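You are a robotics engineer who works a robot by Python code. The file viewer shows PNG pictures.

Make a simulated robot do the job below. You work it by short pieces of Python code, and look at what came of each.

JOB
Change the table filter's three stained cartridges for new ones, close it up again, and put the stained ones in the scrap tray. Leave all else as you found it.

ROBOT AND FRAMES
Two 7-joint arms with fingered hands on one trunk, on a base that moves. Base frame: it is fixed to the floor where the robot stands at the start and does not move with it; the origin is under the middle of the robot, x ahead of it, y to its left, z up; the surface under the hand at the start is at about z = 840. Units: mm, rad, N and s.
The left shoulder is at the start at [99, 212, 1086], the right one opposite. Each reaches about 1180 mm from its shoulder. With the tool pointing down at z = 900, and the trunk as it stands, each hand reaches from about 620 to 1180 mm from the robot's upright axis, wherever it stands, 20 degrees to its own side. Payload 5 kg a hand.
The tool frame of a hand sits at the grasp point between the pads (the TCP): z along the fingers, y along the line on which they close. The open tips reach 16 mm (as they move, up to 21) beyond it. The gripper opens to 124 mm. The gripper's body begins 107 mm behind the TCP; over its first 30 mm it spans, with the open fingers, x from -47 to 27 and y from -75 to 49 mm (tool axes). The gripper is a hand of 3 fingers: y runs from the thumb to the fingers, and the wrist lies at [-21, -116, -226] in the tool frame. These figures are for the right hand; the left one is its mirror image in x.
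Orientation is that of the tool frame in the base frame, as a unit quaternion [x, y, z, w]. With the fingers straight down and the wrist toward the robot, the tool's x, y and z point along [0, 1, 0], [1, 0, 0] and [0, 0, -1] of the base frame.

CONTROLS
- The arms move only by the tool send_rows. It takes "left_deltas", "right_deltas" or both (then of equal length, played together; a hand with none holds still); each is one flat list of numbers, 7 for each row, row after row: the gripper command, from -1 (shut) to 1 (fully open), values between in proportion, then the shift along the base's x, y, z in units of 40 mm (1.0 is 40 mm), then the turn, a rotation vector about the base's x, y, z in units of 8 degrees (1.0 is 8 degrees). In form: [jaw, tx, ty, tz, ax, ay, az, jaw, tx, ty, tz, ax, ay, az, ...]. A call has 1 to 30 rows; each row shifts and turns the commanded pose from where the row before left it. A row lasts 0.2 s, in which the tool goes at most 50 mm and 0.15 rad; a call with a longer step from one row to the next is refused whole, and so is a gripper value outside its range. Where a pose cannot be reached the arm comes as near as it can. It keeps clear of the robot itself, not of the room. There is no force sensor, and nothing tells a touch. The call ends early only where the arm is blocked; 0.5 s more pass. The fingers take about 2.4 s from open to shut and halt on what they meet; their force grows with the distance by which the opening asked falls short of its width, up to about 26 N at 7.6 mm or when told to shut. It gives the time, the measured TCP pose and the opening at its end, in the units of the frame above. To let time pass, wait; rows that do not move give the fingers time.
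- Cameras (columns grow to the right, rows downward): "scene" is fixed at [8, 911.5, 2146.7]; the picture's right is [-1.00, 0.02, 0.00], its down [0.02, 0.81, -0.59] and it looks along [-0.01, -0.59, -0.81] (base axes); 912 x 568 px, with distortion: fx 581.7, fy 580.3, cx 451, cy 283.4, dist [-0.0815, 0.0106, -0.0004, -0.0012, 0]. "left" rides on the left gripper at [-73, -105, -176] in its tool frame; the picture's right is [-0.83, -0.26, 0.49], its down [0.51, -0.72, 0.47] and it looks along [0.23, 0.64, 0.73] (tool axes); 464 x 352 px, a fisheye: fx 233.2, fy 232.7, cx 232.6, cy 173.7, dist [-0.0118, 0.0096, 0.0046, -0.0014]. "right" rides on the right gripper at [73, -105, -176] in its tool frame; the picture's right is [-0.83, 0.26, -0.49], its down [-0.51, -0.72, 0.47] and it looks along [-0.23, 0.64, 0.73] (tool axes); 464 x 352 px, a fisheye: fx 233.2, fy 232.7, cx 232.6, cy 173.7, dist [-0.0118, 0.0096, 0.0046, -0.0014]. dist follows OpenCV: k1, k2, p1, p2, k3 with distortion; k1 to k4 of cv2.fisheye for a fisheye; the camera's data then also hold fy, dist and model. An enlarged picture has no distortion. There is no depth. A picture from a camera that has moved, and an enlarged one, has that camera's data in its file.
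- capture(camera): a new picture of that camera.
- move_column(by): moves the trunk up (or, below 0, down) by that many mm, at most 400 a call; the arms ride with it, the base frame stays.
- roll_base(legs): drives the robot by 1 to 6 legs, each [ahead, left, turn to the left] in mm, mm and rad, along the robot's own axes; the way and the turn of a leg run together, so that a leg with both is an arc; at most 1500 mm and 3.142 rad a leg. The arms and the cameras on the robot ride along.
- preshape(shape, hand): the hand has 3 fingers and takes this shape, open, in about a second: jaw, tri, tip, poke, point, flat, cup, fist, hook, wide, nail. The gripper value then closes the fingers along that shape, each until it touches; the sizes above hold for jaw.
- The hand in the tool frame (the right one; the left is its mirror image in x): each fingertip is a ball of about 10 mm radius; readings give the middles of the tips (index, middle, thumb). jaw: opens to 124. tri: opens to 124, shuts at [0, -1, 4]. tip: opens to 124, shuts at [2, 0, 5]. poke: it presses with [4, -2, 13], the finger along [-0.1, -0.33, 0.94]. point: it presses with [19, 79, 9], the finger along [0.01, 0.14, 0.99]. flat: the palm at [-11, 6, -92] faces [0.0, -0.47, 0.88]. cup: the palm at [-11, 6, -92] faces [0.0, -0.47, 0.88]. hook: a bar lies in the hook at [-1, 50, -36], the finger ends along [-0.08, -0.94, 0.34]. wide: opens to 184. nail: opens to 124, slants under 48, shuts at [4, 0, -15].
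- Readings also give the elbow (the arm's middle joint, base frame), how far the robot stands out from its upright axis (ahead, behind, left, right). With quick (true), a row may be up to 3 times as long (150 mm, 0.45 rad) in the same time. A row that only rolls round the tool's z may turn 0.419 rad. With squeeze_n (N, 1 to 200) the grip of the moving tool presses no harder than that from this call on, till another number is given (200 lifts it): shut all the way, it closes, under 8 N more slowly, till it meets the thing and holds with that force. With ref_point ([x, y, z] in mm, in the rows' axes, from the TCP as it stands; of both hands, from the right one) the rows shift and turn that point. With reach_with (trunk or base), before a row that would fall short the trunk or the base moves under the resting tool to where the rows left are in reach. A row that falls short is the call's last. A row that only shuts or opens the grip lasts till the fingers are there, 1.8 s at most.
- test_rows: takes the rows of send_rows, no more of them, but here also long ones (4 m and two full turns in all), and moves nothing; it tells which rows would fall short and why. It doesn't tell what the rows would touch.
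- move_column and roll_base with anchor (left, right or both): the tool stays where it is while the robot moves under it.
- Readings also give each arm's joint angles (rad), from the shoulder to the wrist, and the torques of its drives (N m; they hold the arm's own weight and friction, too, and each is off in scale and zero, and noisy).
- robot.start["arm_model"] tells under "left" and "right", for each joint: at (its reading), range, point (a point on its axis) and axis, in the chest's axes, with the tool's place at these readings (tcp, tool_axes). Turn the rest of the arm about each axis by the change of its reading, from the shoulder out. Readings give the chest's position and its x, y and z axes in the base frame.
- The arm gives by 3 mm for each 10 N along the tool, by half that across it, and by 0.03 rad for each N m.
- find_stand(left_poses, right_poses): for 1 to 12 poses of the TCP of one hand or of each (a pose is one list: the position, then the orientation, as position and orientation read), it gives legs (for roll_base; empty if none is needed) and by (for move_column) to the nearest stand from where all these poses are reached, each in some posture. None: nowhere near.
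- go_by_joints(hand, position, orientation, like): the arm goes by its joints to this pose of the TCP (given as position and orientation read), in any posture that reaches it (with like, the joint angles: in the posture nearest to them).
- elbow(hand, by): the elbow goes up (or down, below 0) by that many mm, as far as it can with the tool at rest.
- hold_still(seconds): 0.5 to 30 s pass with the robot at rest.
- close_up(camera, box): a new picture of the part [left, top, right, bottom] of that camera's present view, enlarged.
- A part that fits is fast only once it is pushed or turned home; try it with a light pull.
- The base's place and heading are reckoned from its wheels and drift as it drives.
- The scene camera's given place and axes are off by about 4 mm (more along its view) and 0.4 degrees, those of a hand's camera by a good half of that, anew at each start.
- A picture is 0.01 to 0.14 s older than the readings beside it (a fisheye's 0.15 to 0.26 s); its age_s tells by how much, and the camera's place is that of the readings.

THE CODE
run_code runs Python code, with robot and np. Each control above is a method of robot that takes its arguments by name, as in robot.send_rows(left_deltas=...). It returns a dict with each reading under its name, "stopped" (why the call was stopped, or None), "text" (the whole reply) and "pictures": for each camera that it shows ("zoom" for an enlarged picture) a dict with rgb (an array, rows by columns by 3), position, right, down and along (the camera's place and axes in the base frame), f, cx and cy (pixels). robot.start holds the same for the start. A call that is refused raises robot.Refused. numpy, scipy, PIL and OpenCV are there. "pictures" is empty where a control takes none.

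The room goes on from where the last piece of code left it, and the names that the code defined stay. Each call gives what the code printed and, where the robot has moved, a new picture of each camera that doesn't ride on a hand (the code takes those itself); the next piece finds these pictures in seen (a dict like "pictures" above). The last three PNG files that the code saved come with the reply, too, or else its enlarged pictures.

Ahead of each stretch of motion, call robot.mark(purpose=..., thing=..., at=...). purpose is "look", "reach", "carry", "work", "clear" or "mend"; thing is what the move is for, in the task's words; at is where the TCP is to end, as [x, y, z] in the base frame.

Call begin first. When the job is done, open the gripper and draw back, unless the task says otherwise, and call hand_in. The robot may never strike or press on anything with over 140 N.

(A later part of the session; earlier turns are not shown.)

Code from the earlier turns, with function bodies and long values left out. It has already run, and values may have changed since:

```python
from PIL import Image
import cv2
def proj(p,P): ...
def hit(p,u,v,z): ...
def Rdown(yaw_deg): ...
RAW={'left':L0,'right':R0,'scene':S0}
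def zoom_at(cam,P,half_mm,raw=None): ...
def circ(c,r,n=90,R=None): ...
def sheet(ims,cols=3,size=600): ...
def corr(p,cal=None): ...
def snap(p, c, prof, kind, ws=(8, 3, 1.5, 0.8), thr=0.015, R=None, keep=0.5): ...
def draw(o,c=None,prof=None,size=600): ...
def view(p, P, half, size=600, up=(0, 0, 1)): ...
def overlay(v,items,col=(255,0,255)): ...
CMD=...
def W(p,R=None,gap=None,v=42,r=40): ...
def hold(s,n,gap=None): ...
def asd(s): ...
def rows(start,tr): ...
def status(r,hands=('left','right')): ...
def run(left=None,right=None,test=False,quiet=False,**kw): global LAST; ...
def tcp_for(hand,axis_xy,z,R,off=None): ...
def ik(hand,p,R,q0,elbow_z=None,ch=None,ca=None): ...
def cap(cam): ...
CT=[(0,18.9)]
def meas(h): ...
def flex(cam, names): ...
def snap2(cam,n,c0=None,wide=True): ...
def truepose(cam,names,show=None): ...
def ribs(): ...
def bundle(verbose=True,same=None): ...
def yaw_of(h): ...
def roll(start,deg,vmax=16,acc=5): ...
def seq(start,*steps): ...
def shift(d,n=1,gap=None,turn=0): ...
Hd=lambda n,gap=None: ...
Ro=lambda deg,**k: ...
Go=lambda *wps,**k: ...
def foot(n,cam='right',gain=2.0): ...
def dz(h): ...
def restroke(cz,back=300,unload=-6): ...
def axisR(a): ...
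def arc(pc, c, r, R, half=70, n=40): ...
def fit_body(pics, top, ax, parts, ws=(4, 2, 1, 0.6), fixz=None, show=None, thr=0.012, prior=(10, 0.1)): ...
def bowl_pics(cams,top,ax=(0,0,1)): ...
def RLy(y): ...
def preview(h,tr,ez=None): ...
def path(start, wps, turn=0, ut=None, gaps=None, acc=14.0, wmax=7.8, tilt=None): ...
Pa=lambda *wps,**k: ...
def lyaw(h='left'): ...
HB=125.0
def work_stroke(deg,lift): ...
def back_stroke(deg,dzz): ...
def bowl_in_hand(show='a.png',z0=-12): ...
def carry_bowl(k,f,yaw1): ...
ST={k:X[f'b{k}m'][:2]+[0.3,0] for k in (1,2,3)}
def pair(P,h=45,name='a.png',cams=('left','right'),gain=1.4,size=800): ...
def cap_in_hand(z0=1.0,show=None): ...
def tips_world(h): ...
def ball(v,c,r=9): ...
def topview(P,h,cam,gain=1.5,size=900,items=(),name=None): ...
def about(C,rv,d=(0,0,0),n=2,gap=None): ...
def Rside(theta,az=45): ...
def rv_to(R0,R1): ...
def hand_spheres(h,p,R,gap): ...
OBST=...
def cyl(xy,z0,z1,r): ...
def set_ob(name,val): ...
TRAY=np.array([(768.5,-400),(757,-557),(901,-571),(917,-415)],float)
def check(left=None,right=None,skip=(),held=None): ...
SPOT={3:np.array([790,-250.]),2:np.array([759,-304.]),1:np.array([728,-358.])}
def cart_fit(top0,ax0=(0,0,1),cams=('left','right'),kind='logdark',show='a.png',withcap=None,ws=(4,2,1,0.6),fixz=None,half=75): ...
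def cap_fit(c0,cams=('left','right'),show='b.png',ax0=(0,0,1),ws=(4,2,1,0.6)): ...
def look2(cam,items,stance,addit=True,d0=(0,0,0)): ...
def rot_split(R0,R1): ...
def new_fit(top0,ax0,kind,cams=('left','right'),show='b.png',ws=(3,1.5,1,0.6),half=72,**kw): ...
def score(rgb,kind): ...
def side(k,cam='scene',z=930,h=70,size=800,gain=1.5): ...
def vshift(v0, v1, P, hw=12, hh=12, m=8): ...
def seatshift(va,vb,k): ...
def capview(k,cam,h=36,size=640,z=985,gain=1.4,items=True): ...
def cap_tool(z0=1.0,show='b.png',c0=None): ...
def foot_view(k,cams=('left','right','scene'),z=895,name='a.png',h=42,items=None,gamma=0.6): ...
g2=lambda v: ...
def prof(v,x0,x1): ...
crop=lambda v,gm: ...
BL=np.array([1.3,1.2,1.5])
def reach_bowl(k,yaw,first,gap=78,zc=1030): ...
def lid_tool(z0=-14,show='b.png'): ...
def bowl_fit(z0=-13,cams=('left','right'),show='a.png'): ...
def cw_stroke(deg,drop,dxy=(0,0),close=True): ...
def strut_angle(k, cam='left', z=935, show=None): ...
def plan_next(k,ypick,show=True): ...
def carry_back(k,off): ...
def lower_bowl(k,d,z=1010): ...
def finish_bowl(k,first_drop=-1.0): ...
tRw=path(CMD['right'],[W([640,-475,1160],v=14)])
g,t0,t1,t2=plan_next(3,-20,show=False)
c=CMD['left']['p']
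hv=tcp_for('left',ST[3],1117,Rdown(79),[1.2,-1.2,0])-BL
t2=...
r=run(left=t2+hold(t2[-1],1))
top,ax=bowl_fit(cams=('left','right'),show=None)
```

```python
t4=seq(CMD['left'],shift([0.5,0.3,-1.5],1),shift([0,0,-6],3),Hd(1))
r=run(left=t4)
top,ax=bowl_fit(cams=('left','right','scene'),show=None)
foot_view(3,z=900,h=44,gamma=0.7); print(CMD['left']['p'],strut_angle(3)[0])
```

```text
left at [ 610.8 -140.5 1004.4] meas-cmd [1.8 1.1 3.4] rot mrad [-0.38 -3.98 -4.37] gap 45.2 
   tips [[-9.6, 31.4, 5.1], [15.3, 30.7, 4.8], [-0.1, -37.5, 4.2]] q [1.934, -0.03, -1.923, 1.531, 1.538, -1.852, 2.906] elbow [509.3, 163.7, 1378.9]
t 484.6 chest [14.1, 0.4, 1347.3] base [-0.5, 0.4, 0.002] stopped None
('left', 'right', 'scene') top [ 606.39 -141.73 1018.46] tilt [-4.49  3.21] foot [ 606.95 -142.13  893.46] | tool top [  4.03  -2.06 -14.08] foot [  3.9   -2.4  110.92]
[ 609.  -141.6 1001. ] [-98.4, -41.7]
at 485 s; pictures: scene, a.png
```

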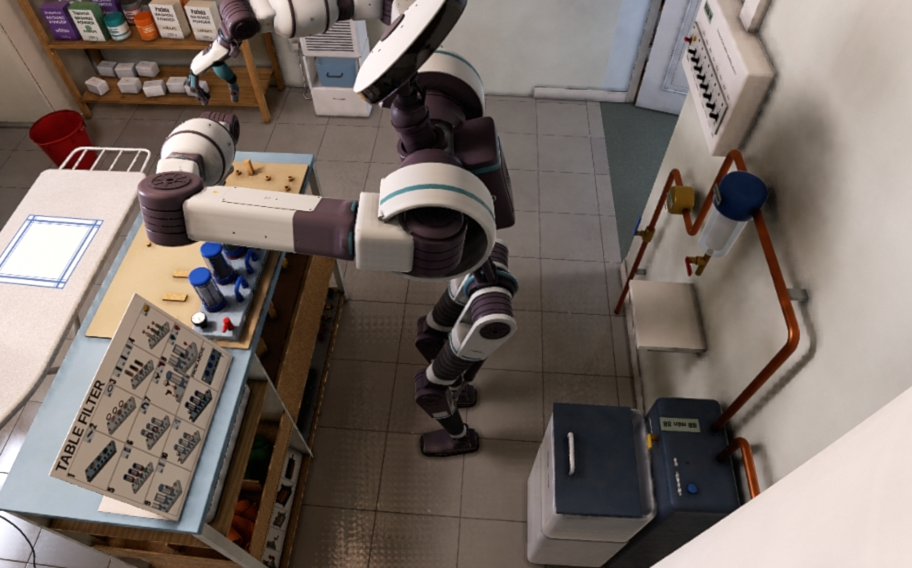

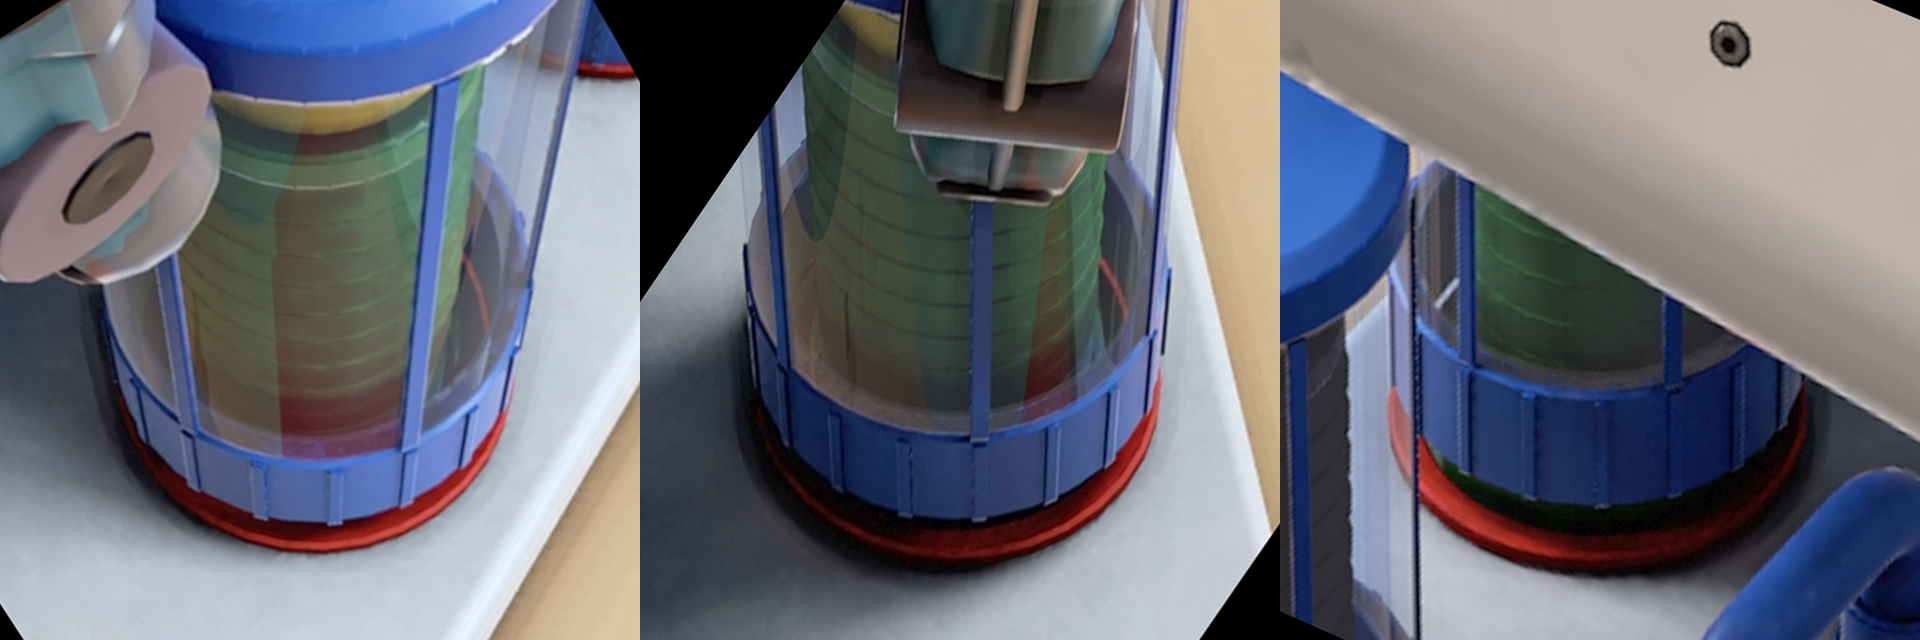

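```python
robot.mark(purpose='work',thing='mineral bowl, screwed on',at=[607,-142,995])
ref=np.array([-3.0,-0.9,0]); s=CMD['left']; C3=s['p']+ref
sv=dict(p=C3.copy(),R=s['R'].copy(),gap=0)
tv=seq(sv,*cw_stroke(283,1.8,close=False),Hd(1))
try:
    r=robot.send_rows(left_deltas=rows(sv,tv),ref_point=ref.tolist()); LAST=r
    Rr=tv[-1][1]@s['R'].T; CMD['left']=dict(p=tv[-1][0]-Rr@ref,R=tv[-1][1].copy(),gap=0); status(r,['left'])
except robot.Refused as e:
    print('refused',e)
    n=35; tr=seq(CMD['left'],about(ref,[0,0,-np.radians(283)],d=[0,0,-2.0],n=n),Hd(1)); r=run(left=tr)
print(lyaw()); foot_view(3,z=900,h=44,gamma=0.7); print(strut_angle(3)[0])
```

```text
left at [ 605.8 -140.2 1002.4] meas-cmd [ 0.   -0.83  3.2 ] rot mrad [-7.12  7.3   5.78] gap 45.4 
   tips [[-9.3, 30.1, 4.6], [15.8, 30.3, 3.9], [-1.5, -38.1, 3.9]] q [1.813, 0.016, -1.796, 1.213, 2.089, -1.815, -2.358] elbow [514.5, 185.4, 1319.9]
t 489.8 chest [16.8, 0.7, 1346.1] base [-0.5, 0.4, 0.002] stopped None
-203.99999999999997
[-45.5, -15.5, 43.0]
at 490 s; pictures: scene, a.png
```

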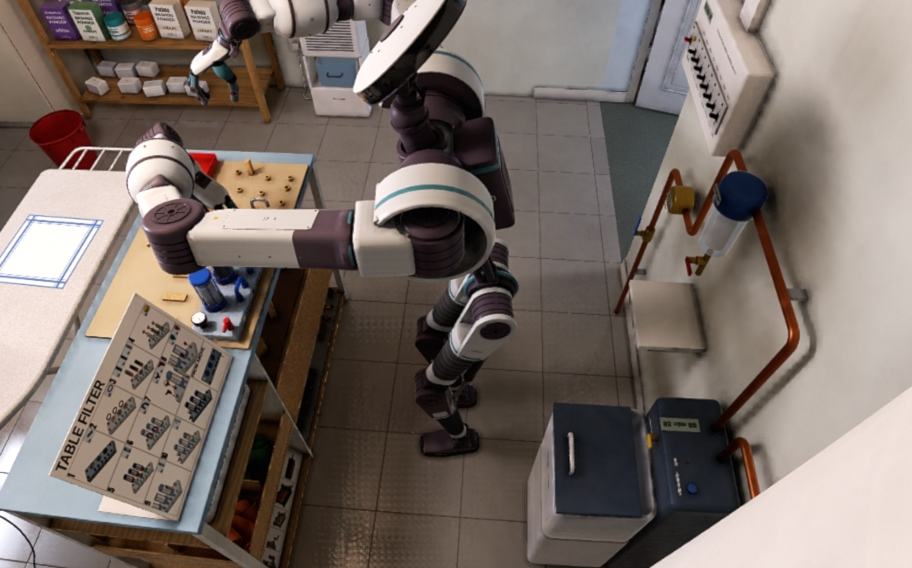

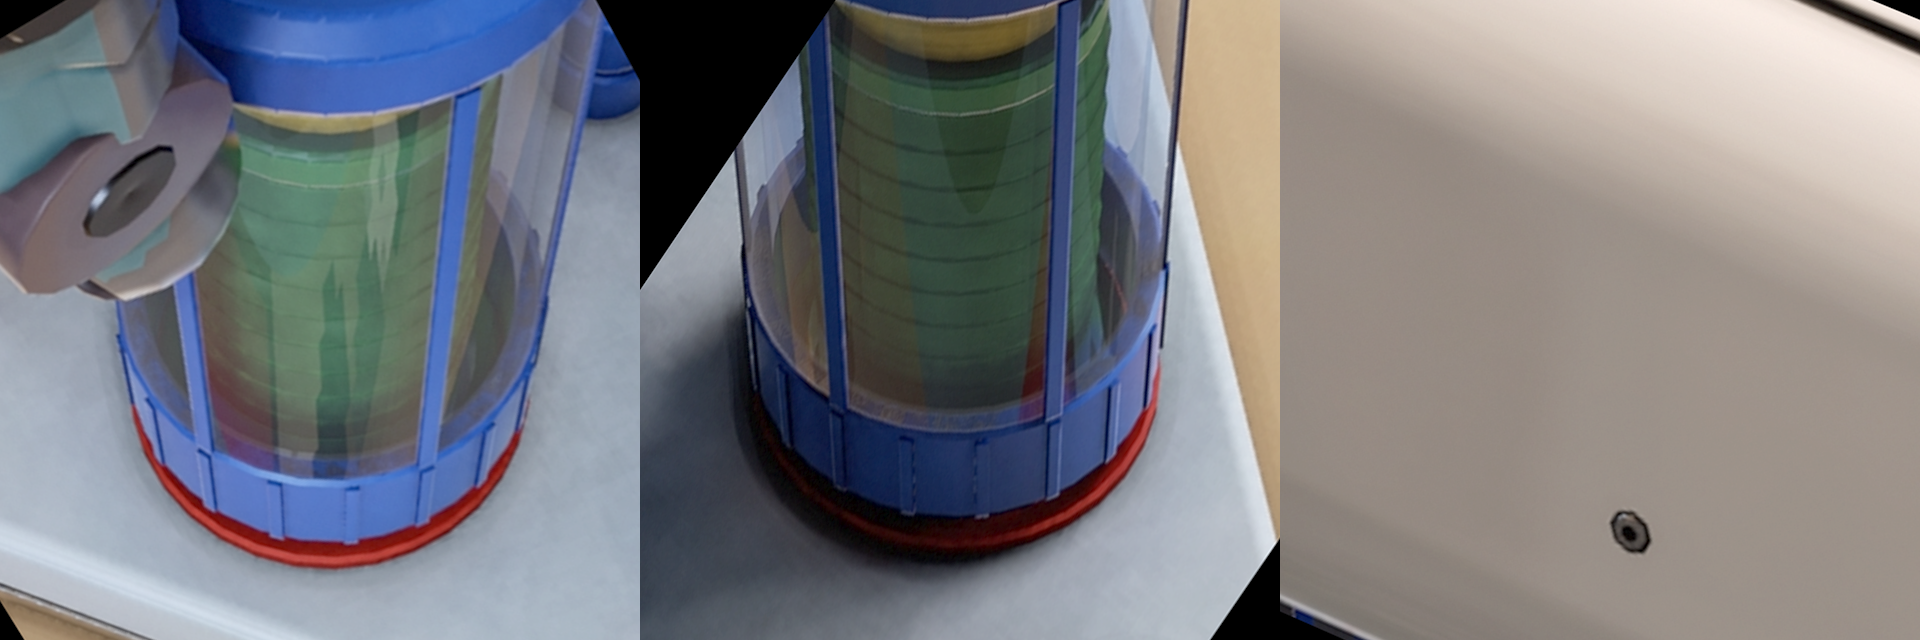

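```python
dxy=ST[3]+[-1.0,-0.1]-CMD['left']['p'][:2]; print(dxy)
for i in range(2):
    d=np.r_[dxy,-0.4] if i==0 else np.array([0,0,-1.1])
    tb=seq(CMD['left'],Hd(1,59),shift(d,1,turn=7),Ro(276,vmax=20,acc=10))
    if i==0: check(left=tb,skip=('st3',))
    r=run(left=tb,quiet=True)
    r=run(left=seq(CMD['left'],*cw_stroke(283,1.4)),quiet=True); print('stroke',i+2,'dz',round(dz('left'),1),r['left_finger_gap'])
r=run(left=seq(CMD['left'],*back_stroke(283,-1.1)),quiet=True)
a0,im0=strut_angle(3); print('before',a0)
r=run(left=seq(CMD['left'],*cw_stroke(248,1.1),Hd(1)))
a1,im1=strut_angle(3); print('after 248',a1)
r=run(left=seq(CMD['left'],Ro(-35,vmax=8,acc=4),Hd(1)))
a2,im2=strut_angle(3); print('after 35 more',a2, lyaw())
sheet([im0,im1,im2],3,640).save('b.png')
foot_view(3,cams=('left','right'),z=900,h=44,gamma=0.7)
```

```text
[ 0.6  -3.27]
17 rows; close: {('left', 'st2'): (6, 15), ('left', 'tap'): (22, 4), 'hands': (97, 16)}
stroke 2 dz 2.0 47.0
stroke 3 dz 2.3 46.2
before [-92.8, -38.3]
left at [ 606.7 -141.2  995.6] meas-cmd [0.31 1.45 2.9 ] rot mrad [-0.54  5.63 -2.22] gap 45.4 
   tips [[-7.2, 33.1, 5.0], [14.7, 31.1, 4.9], [-0.1, -36.2, 4.0]] q [1.782, 0.127, -1.759, 1.264, 2.206, -1.552, -1.885] elbow [510.3, 237.2, 1309.5]
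t 525.0 chest [14.5, 0.6, 1346.5] base [-0.5, 0.4, 0.002] stopped None
after 248 [-10.2, 25.5, 85.5]
left at [ 607.2 -142.4  995.3] meas-cmd [0.81 0.25 2.6 ] rot mrad [ 2.85  6.63 22.98] gap 44.9 
   tips [[-7.9, 33.5, 5.2], [17.2, 29.9, 5.0], [-4.7, -36.0, 4.4]] q [1.798, 0.005, -1.791, 1.196, 2.077, -1.817, -2.344] elbow [513.4, 180.5, 1314.3]
t 526.9 chest [16.1, -0.4, 1347.1] base [-0.5, 0.4, 0.002] stopped None
after 35 more [-45.7, 1.1, 62.1] -204.00000000000003
at 527 s; pictures: scene, b.png, a.png
```

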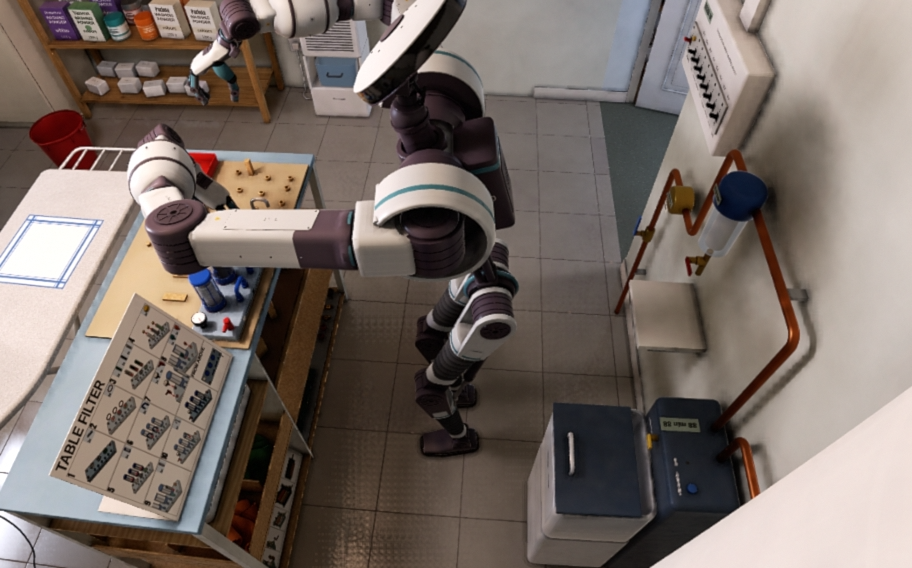

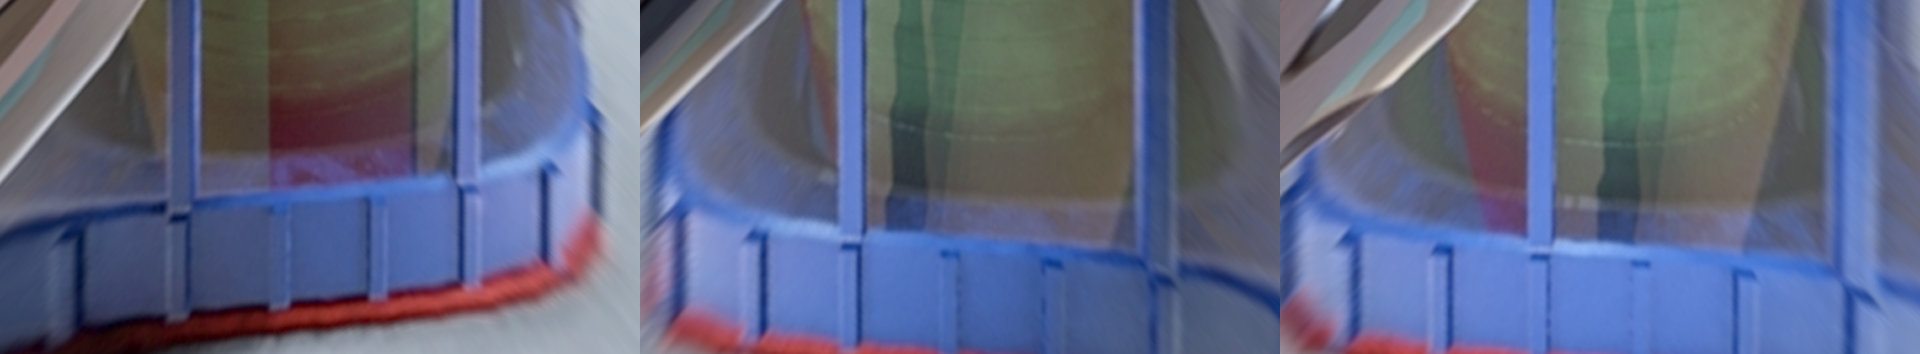

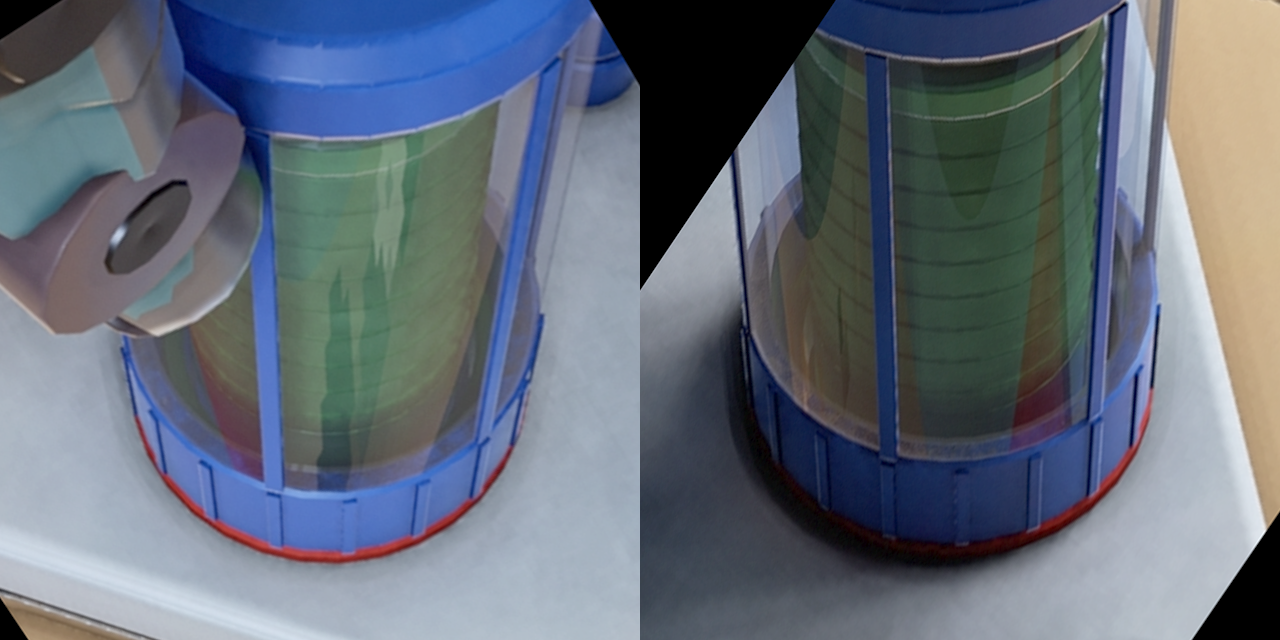

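```python
for d in (-6,-10,-14):
    run(left=seq(CMD['left'],Ro(d,vmax=5,acc=4)),test=True)
```

```text
2 rows: every row is in reach
left fingertips at the last pose, as now bent (base frame): [[582.0, -118.0, 990.0], [572.0, -142.0, 990.0], [641.0, -156.0, 991.0]]
3 rows: every row is in reach
left fingertips at the last pose, as now bent (base frame): [[583.0, -116.0, 990.0], [573.0, -139.0, 990.0], [640.0, -158.0, 991.0]]
4 rows: every row is in reach
left fingertips at the last pose, as now bent (base frame): [[585.0, -115.0, 990.0], [573.0, -137.0, 990.0], [638.0, -160.0, 991.0]]
at 527 s; pictures: scene
```

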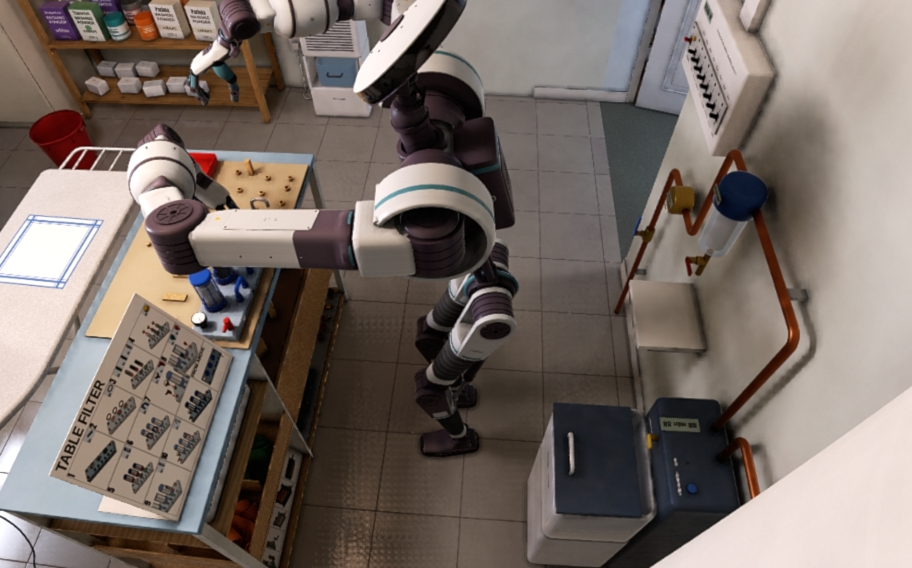

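```python
r=run(left=seq(CMD['left'],Ro(-13,vmax=5,acc=4),Hd(1)))
a3,im3=strut_angle(3); print('after 13 more',a3, lyaw())
foot_view(3,cams=('left','right'),z=900,h=44,gamma=0.7)
```

```text
left at [ 605.9 -140.7  994.1] meas-cmd [-0.49  1.95  1.4 ] rot mrad [-0.89  6.26 15.69] gap 44.7 
   tips [[-8.6, 33.0, 5.1], [16.2, 29.8, 4.5], [-0.2, -34.7, 3.4]] q [1.817, -0.024, -1.826, 1.21, 2.011, -1.866, -2.534] elbow [511.1, 168.7, 1322.0]
t 528.1 chest [14.7, -0.3, 1347.3] base [-0.5, 0.4, 0.002] stopped None
after 13 more [-52.8, 0.2, 62.5] -217.00000000000003
at 528 s; pictures: scene, a.png
```

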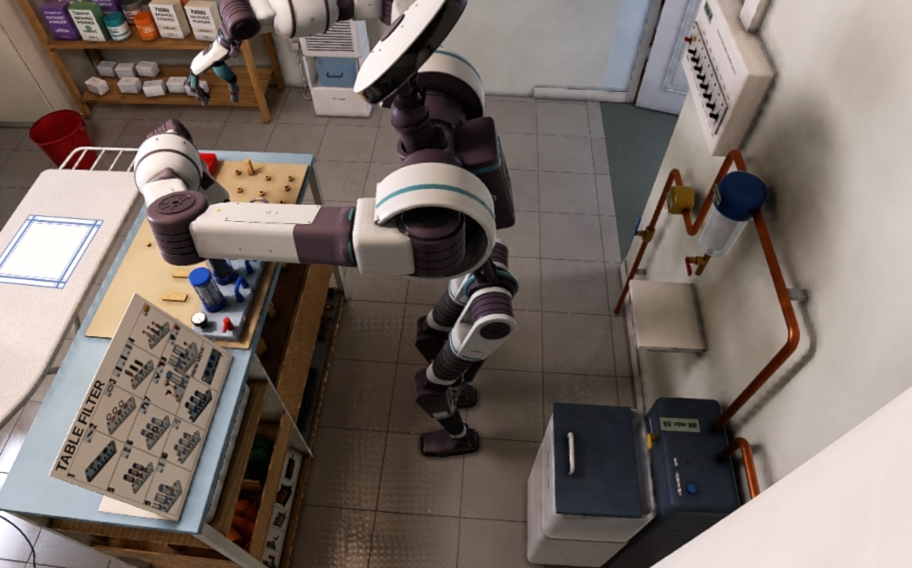

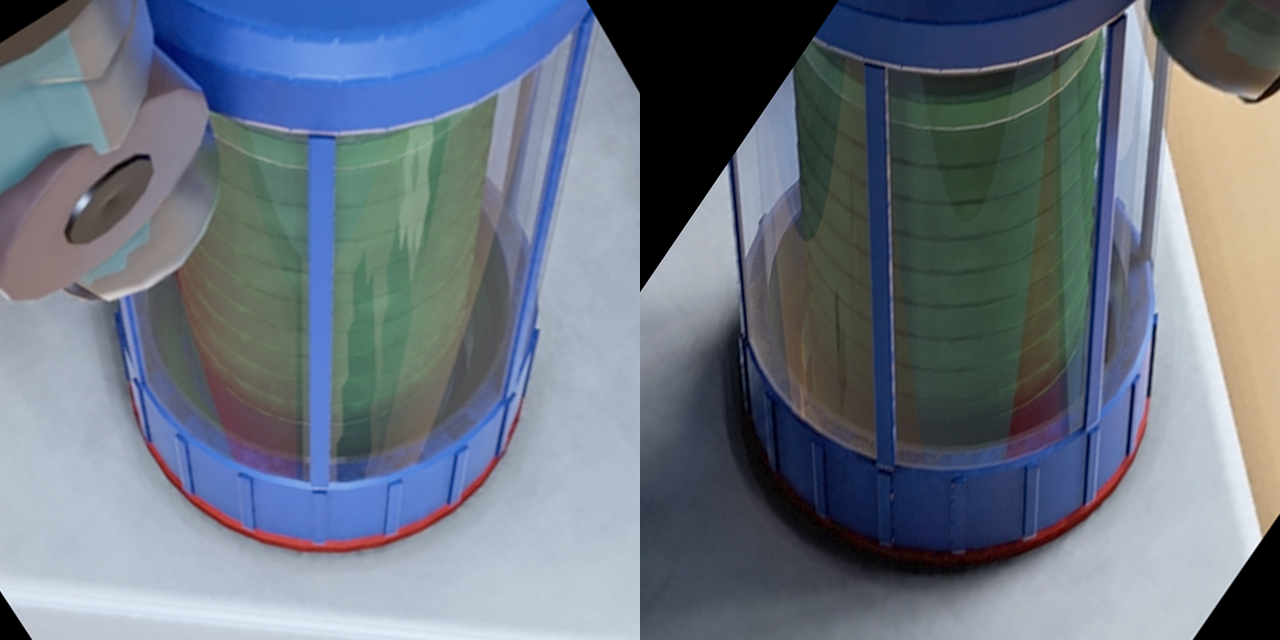

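```python
cap('right'); raw=corr(RAW['right'])
zz=zoom_at('right',[820,-420,880],190,raw); v=view(zz,[820,-420,880],175,1000)
T=np.array(TRAY,float)[:,:2]
Image.fromarray(overlay(v,[np.c_[T,np.full(4,890)]]+[circ(np.r_[SPOT[k],949],19) for k in (1,2,3)],(0,255,255))).save('a.png')
Image.fromarray(cv2.resize(RAW['right']['rgb'],None,fx=2,fy=2)).save('b.png')
print(TRAY)
```

```text
[[ 768.5 -400. ]
 [ 757.  -557. ]
 [ 901.  -571. ]
 [ 917.  -415. ]]
at 528 s; pictures: a.png, b.png
```

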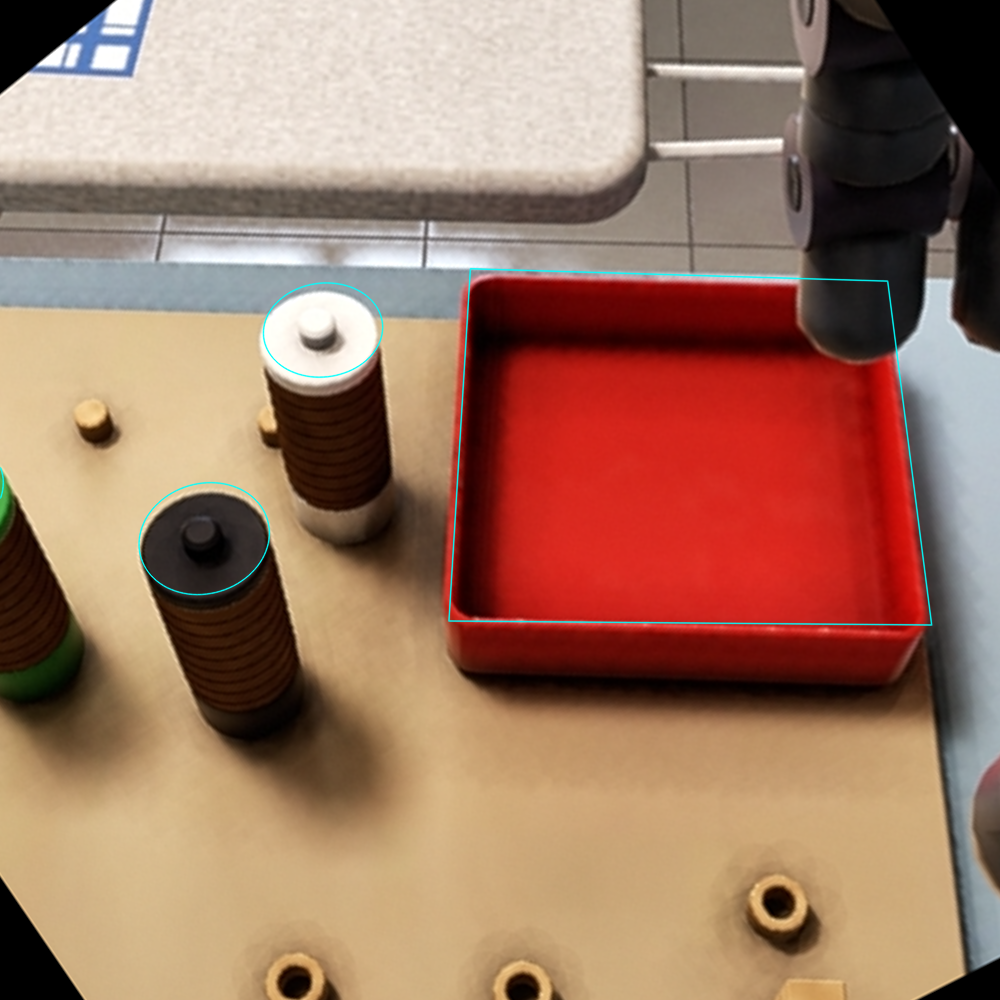

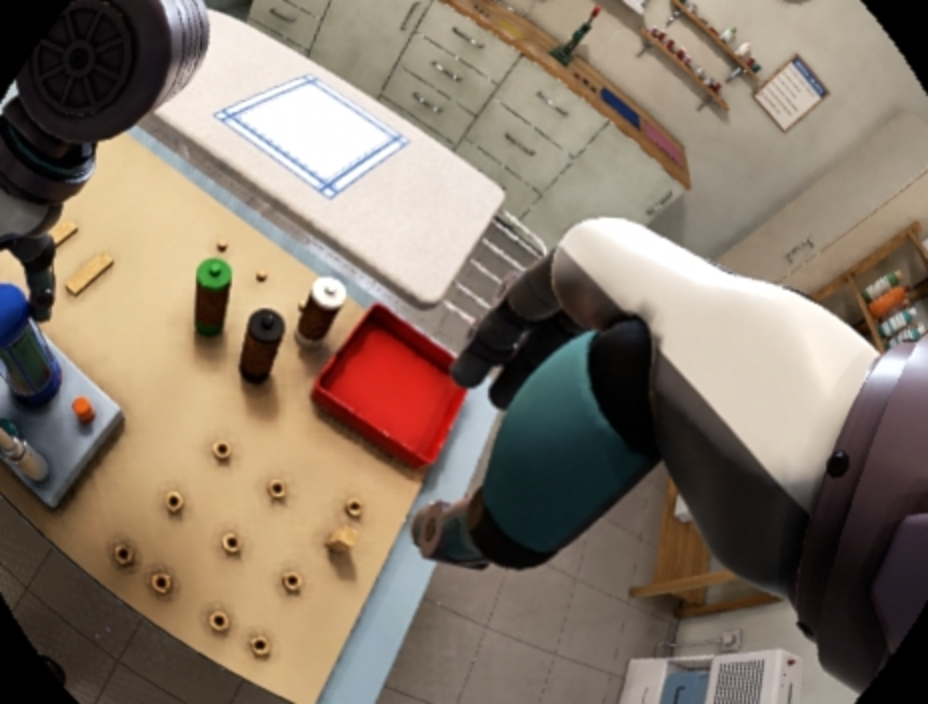

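```python
set_ob('st3',cyl(ST[3],879,1010,28.3))
# refine the three standing cartridges
cap('right'); raw=corr(RAW['right']); OLD={}; ds=[]
for k in (1,2,3):
    zz=zoom_at('right',np.r_[SPOT[k],948],28,raw); o=snap(zz,np.r_[SPOT[k]+[-1.5,0.5],948],CT,'any',ws=(2.5,1.2,0.6)); pc=corr(zz); OLD[k]=hit(pc,*proj(pc,o['c'])[0],948.0)[:2]; ds.append(draw(o))
sheet(ds,3,400).save('a.png'); print(OLD)
TP={1:np.array([800.,-520]),2:np.array([868.,-490]),3:np.array([813.,-444])}
t0=seq(CMD['left'],shift([0,0,3],1,turn=2),Hd(1),Hd(1,66)); s=asd(t0[-1])
LREST=np.array([560.,225,1160])
tLw=path(s,[W(s['p']+[0,0,75],v=22,r=35,gap=70),W([585,20,1120],r=80),W(LREST,gap=90)],turn=-20-(lyaw()+2),ut=(0.5,3))
def gpose(xy,z=932.2): return np.r_[np.array(xy)+[0.8,2.8],z]
g1=gpose((OLD[1]+SPOT[1])/2)
tR1=hold(CMD['right'],4)+path(CMD['right'],[W(g1+[-10,-6,85],r=45),W(g1+[0,0,20],v=24,r=5),W(g1,v=14)])
check(left=tLw,right=tR1); preview('left',t0+tLw); run(left=t0+tLw,right=hold(CMD['right'],3)+tR1,test=True)
def to_tray(s,k,z):
    c=s['p']; e=gpose(TP[k],z)
    return e,path(s,[W(c+[0,0,72],v=28,r=36),W(e+[0,0,72],r=36),W(e+[0,0,10],v=22,r=4),W(e,v=6)])
sv=dict(p=g1,R=Rdown(0),gap=0); keep=dict(OBST)
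for k in (1,2,3):
    set_ob('old%d'%k,None); sv=dict(p=gpose(SPOT[k]),R=Rdown(0),gap=0)
    e,t=to_tray(sv,k,934); print(k); check(right=t+hold(t[-1],1,52),left=hold(tLw[-1],1),held={'right':(-15,83,19)})
    set_ob('in%d'%k,cyl(TP[k],854,961,19))
    print(ik('right',e,Rdown(0),np.array([1.3,0.83,-1.11,1.4,-2.27,1.0,-2.55]))[0].round(2))
OBST.clear(); OBST.update(keep)
```

```text
{1: array([ 842.19, -363.75]), 2: array([ 768.2 , -330.17]), 3: array([ 786.43, -252.89])}
30 rows; close: {('left', 'st3'): (3, 0), ('right', 'old2'): (10, 29), ('right', 'old1'): (13, 15), ('left', 'st2'): (32, 0), ('right', 'tray'): (40, 16), 'hands': (154, 2)}
forearm to sheet, least 248.0 end q [ 2.38  1.22 -2.05  2.33  1.24 -1.01  0.87] elbow [ 210.  650. 1424.]
33 rows: every row is in reach
left fingertips at the last pose, as now bent (base frame): [[589.0, 206.0, 1158.0], [594.0, 230.0, 1158.0], [527.0, 238.0, 1158.0]]
right fingertips at the last pose, as now bent (base frame): [[885.0, -353.0, 929.0], [885.0, -377.0, 930.0], [802.0, -362.0, 931.0]]
1
15 rows; close: {('right load', 'studk'): (14, 0), ('right load', 'tray'): (19, 11), ('right', 'old2'): (25, 0), ('right', 'tray'): (30, 14), 'hands': (466, 2)}
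[ 1.23  1.08 -1.06  1.41 -2.04  0.86 -2.79]
2
15 rows; close: {('right', 'in1'): (11, 14), ('right load', 'tray'): (19, 11), ('right', 'tray'): (30, 14), ('right load', 'in1'): (38, 8), ('right', 'old3'): (39, 0), ('right load', 'old3'): (42, 0), 'hands': (419, 1)}
[ 1.3   0.92 -1.05  1.22 -2.07  0.9  -2.85]
3
15 rows; close: {('right', 'in2'): (6, 14), ('right load', 'tray'): (15, 14), ('right', 'tray'): (31, 14), ('right load', 'in2'): (36, 12), ('right', 'in1'): (43, 10), ('right load', 'in1'): (43, 14), 'hands': (344, 1)}
[ 1.25  1.01 -1.08  1.47 -2.16  0.93 -2.64]
at 528 s; pictures: scene, a.png
```

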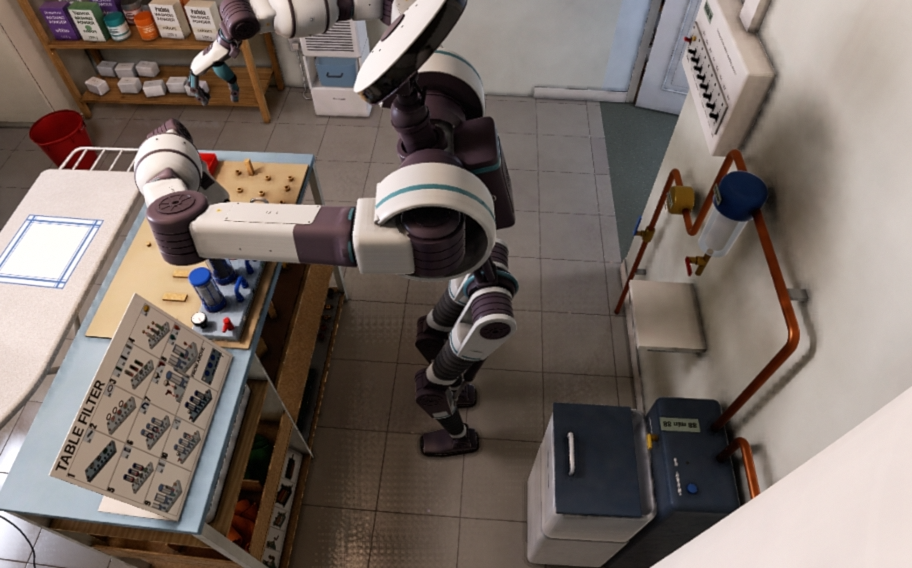

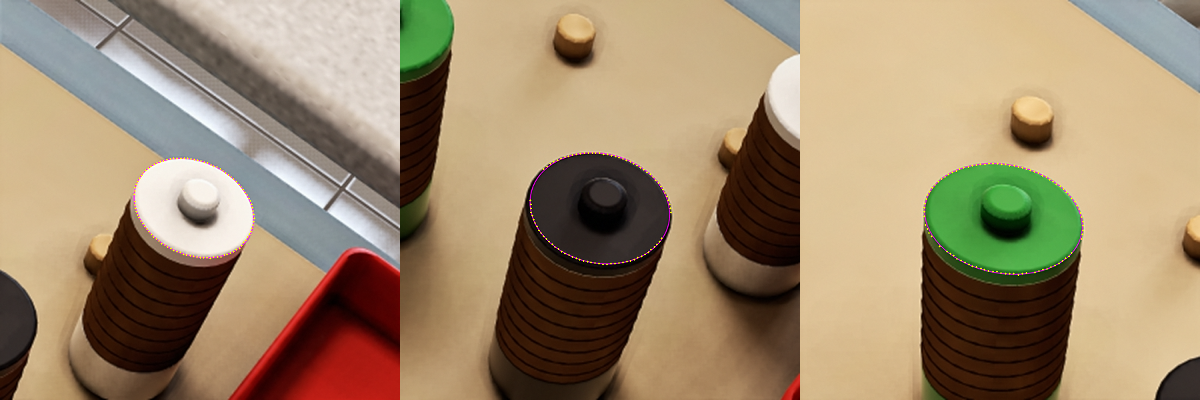

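```python
print('before',meas('left'), dz('left'))
robot.mark(purpose='work',thing='mineral bowl (light pull check)',at=[float(x) for x in t0[1][0]])
r=run(left=t0[:2])
print('after',meas('left'), dz('left'))
foot_view(3,name='a.png')
```

```text
before (array([ 605.9, -140.7,  994.1]), array([[-0.59, -0.81, -0.01],
       [-0.81,  0.59, -0.  ],
       [ 0.  ,  0.  , -1.  ]])) 1.400000000000091
left at [ 606.2 -140.5  994.5] meas-cmd [-0.19  2.15 -1.2 ] rot mrad [-1.    6.25  7.63] gap 44.6 
   tips [[-8.6, 33.0, 5.1], [15.9, 31.3, 4.5], [1.2, -35.3, 3.4]] q [1.815, -0.021, -1.82, 1.21, 2.021, -1.862, -2.508] elbow [510.4, 166.6, 1321.4]
t 528.7 chest [15.6, 1.0, 1345.9] base [-0.5, 0.4, 0.002] stopped None
after (array([ 606.2, -140.5,  994.5]), array([[-0.57, -0.82, -0.01],
       [-0.82,  0.57, -0.  ],
       [ 0.  ,  0.  , -1.  ]])) -1.1999999999999318
at 529 s; pictures: scene, a.png
```

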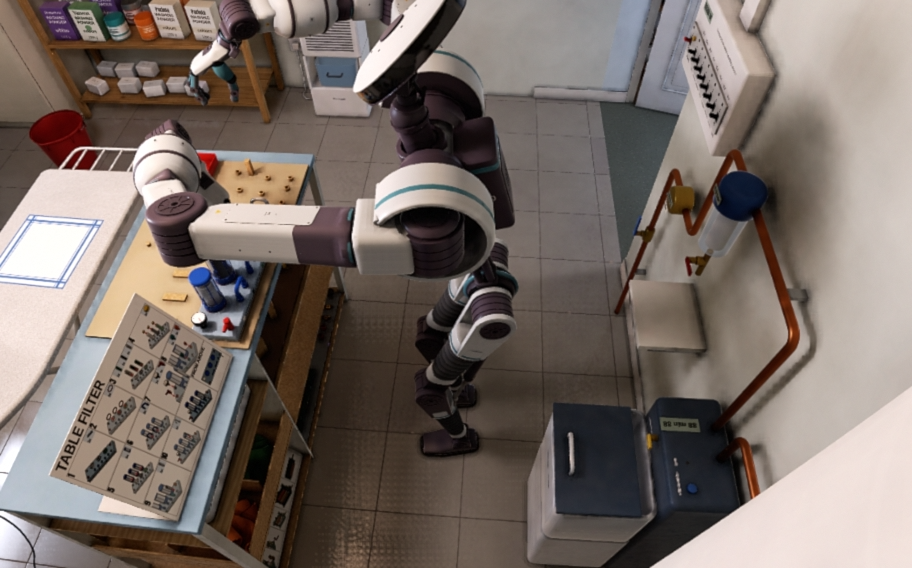

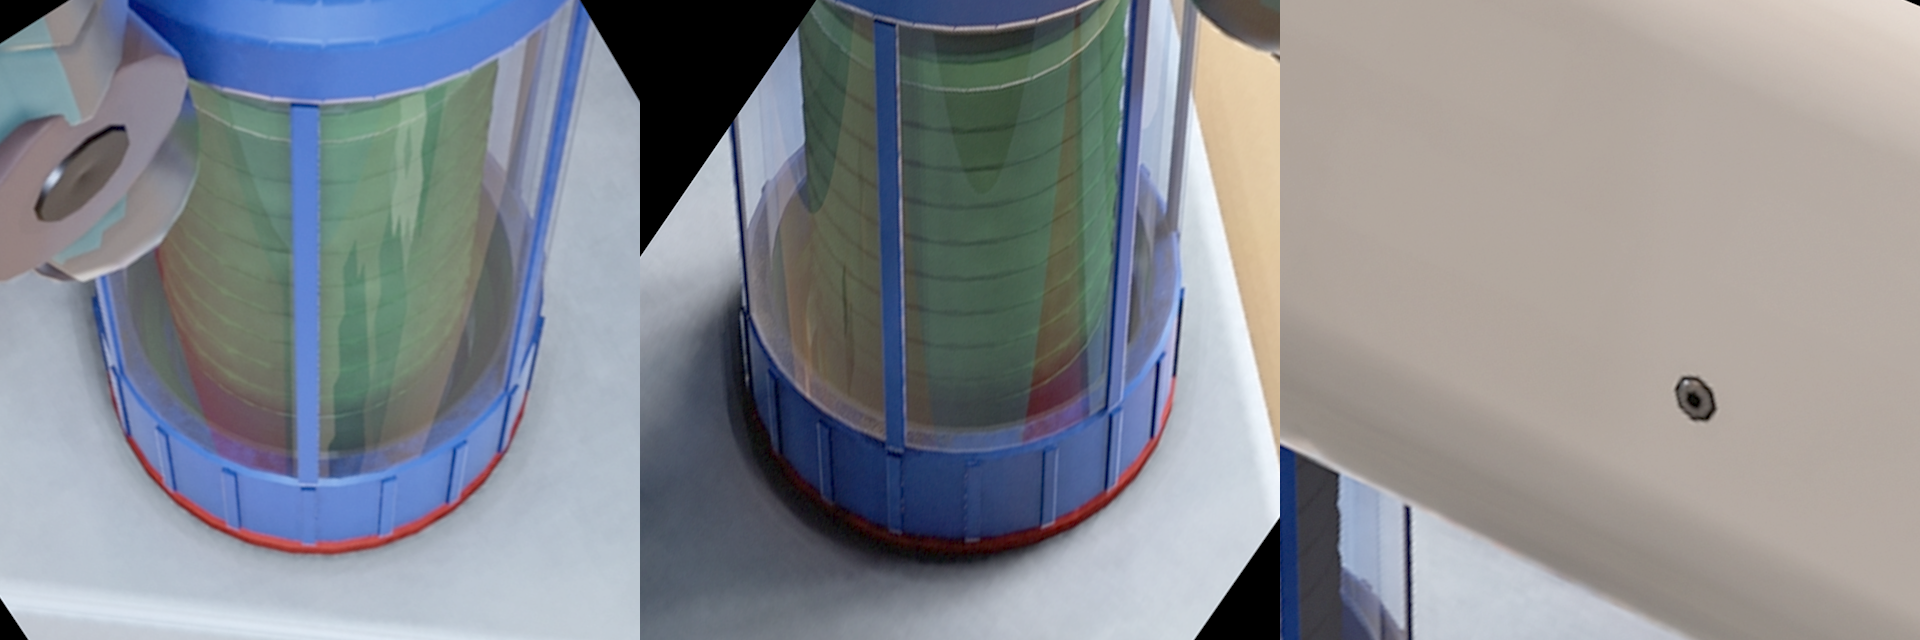

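```python
print([ (np.round(s[0]).tolist(),round(s[2])) for s in tR1])
print([ (np.round(s[0]).tolist(),round(s[2])) for s in tLw])
n=len(tR1)
tR1b=[(s[0],s[1],64-6*min(1,(i+1)/8)) for i,s in enumerate(tR1)]
check(left=tLw,right=tR1b)
print(list(OBST))
```

```text
[([640.0, -475.0, 1160.0], 64), ([640.0, -475.0, 1160.0], 64), ([640.0, -475.0, 1160.0], 64), ([640.0, -475.0, 1160.0], 64), ([645.0, -472.0, 1156.0], 64), ([661.0, -464.0, 1145.0], 64), ([686.0, -449.0, 1126.0], 64), ([717.0, -432.0, 1103.0], 64), ([748.0, -415.0, 1081.0], 64), ([779.0, -398.0, 1058.0], 64), ([808.0, -382.0, 1036.0], 64), ([827.0, -372.0, 1018.0], 64), ([837.0, -366.0, 997.0], 64), ([841.0, -364.0, 973.0], 64), ([844.0, -362.0, 953.0], 64), ([844.0, -362.0, 939.0], 64), ([844.0, -362.0, 932.0], 64)]
[([606.0, -143.0, 1002.0], 66), ([606.0, -143.0, 1021.0], 67), ([606.0, -142.0, 1042.0], 68), ([605.0, -136.0, 1062.0], 70), ([604.0, -124.0, 1074.0], 70), ([602.0, -111.0, 1080.0], 70), ([600.0, -97.0, 1084.0], 70), ([599.0, -84.0, 1089.0], 70), ([597.0, -70.0, 1093.0], 70), ([595.0, -56.0, 1097.0], 70), ([593.0, -42.0, 1101.0], 70), ([591.0, -28.0, 1105.0], 70), ([590.0, -15.0, 1109.0], 70), ([588.0, -1.0, 1113.0], 70), ([586.0, 13.0, 1116.0], 70), ([584.0, 27.0, 1120.0], 70), ([583.0, 41.0, 1123.0], 72), ([581.0, 55.0, 1126.0], 73), ([579.0, 69.0, 1129.0], 75), ([577.0, 83.0, 1132.0], 76), ([576.0, 97.0, 1135.0], 78), ([574.0, 112.0, 1138.0], 79), ([572.0, 126.0, 1141.0], 80), ([570.0, 140.0, 1143.0], 82), ([569.0, 154.0, 1146.0], 83), ([567.0, 168.0, 1149.0], 84), ([565.0, 182.0, 1152.0], 86), ([563.0, 200.0, 1155.0], 88), ([561.0, 219.0, 1159.0], 89), ([560.0, 225.0, 1160.0], 90)]
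30 rows; close: {('left', 'st3'): (3, 0), ('right', 'old1'): (10, 14), ('right', 'old2'): (12, 29), ('left', 'st2'): (32, 0), ('right', 'tray'): (40, 29), 'hands': (154, 2)}
['tap', 'post', 'orange', 'sheet', 'gauge', 'st1', 'st2', 'st3', 'tray', 'old3', 'old2', 'studk', 'studg', 'old1', 'studw']
at 529 s; pictures: none, as the robot has not moved
```

```python
robot.mark(purpose='clear',thing='mineral bowl',at=[float(x) for x in tLw[-1][0]])
run(left=t0[2:],quiet=True)
robot.mark(purpose='reach',thing='stained white cartridge',at=[float(x) for x in g1])
r=run(left=tLw,right=tR1b)
cap('right')
from PIL import Image
P=np.r_[OLD[1],935]
zz=zoom_at('right',P,70,corr(RAW['right'])); v=view(zz,P,60,800)
im1=np.clip(v['rgb']*1.2,0,255).astype(np.uint8)
cap('scene'); P2=np.array([820,-400,900.]); zz=zoom_at('scene',P2,220,corr(RAW['scene'])); im2=view(zz,P2,200,800)['rgb']
sheet([im1,im2],2,800).save('a.png')
```

```text
left at [ 560.9  225.4 1163.4] meas-cmd [0.9 0.4 3.4] rot mrad [-0.98 -5.57  0.87] gap 91.5 
   tips [[-9.1, 54.4, 5.0], [16.0, 54.9, 5.0], [-0.2, -55.9, 4.3]] q [2.475, 1.203, -2.166, 2.325, 1.244, -0.962, 0.887] elbow [207.9, 647.1, 1446.9]
right at [ 844.6 -360.6  934.2] meas-cmd [0.21 0.97 2.  ] rot mrad [-1.41 -1.41  2.83] gap 58.8 
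   tips [[9.5, 39.0, 5.9], [-14.3, 39.9, 4.1], [-0.3, -40.3, 2.9]] q [1.321, 0.892, -1.168, 1.447, -2.239, 0.965, -2.525] elbow [324.6, -564.5, 1193.7]
t 536.5 chest [16.3, 0.5, 1347.5] base [-0.5, 0.4, 0.002] stopped None
at 536 s; pictures: scene, a.png
```

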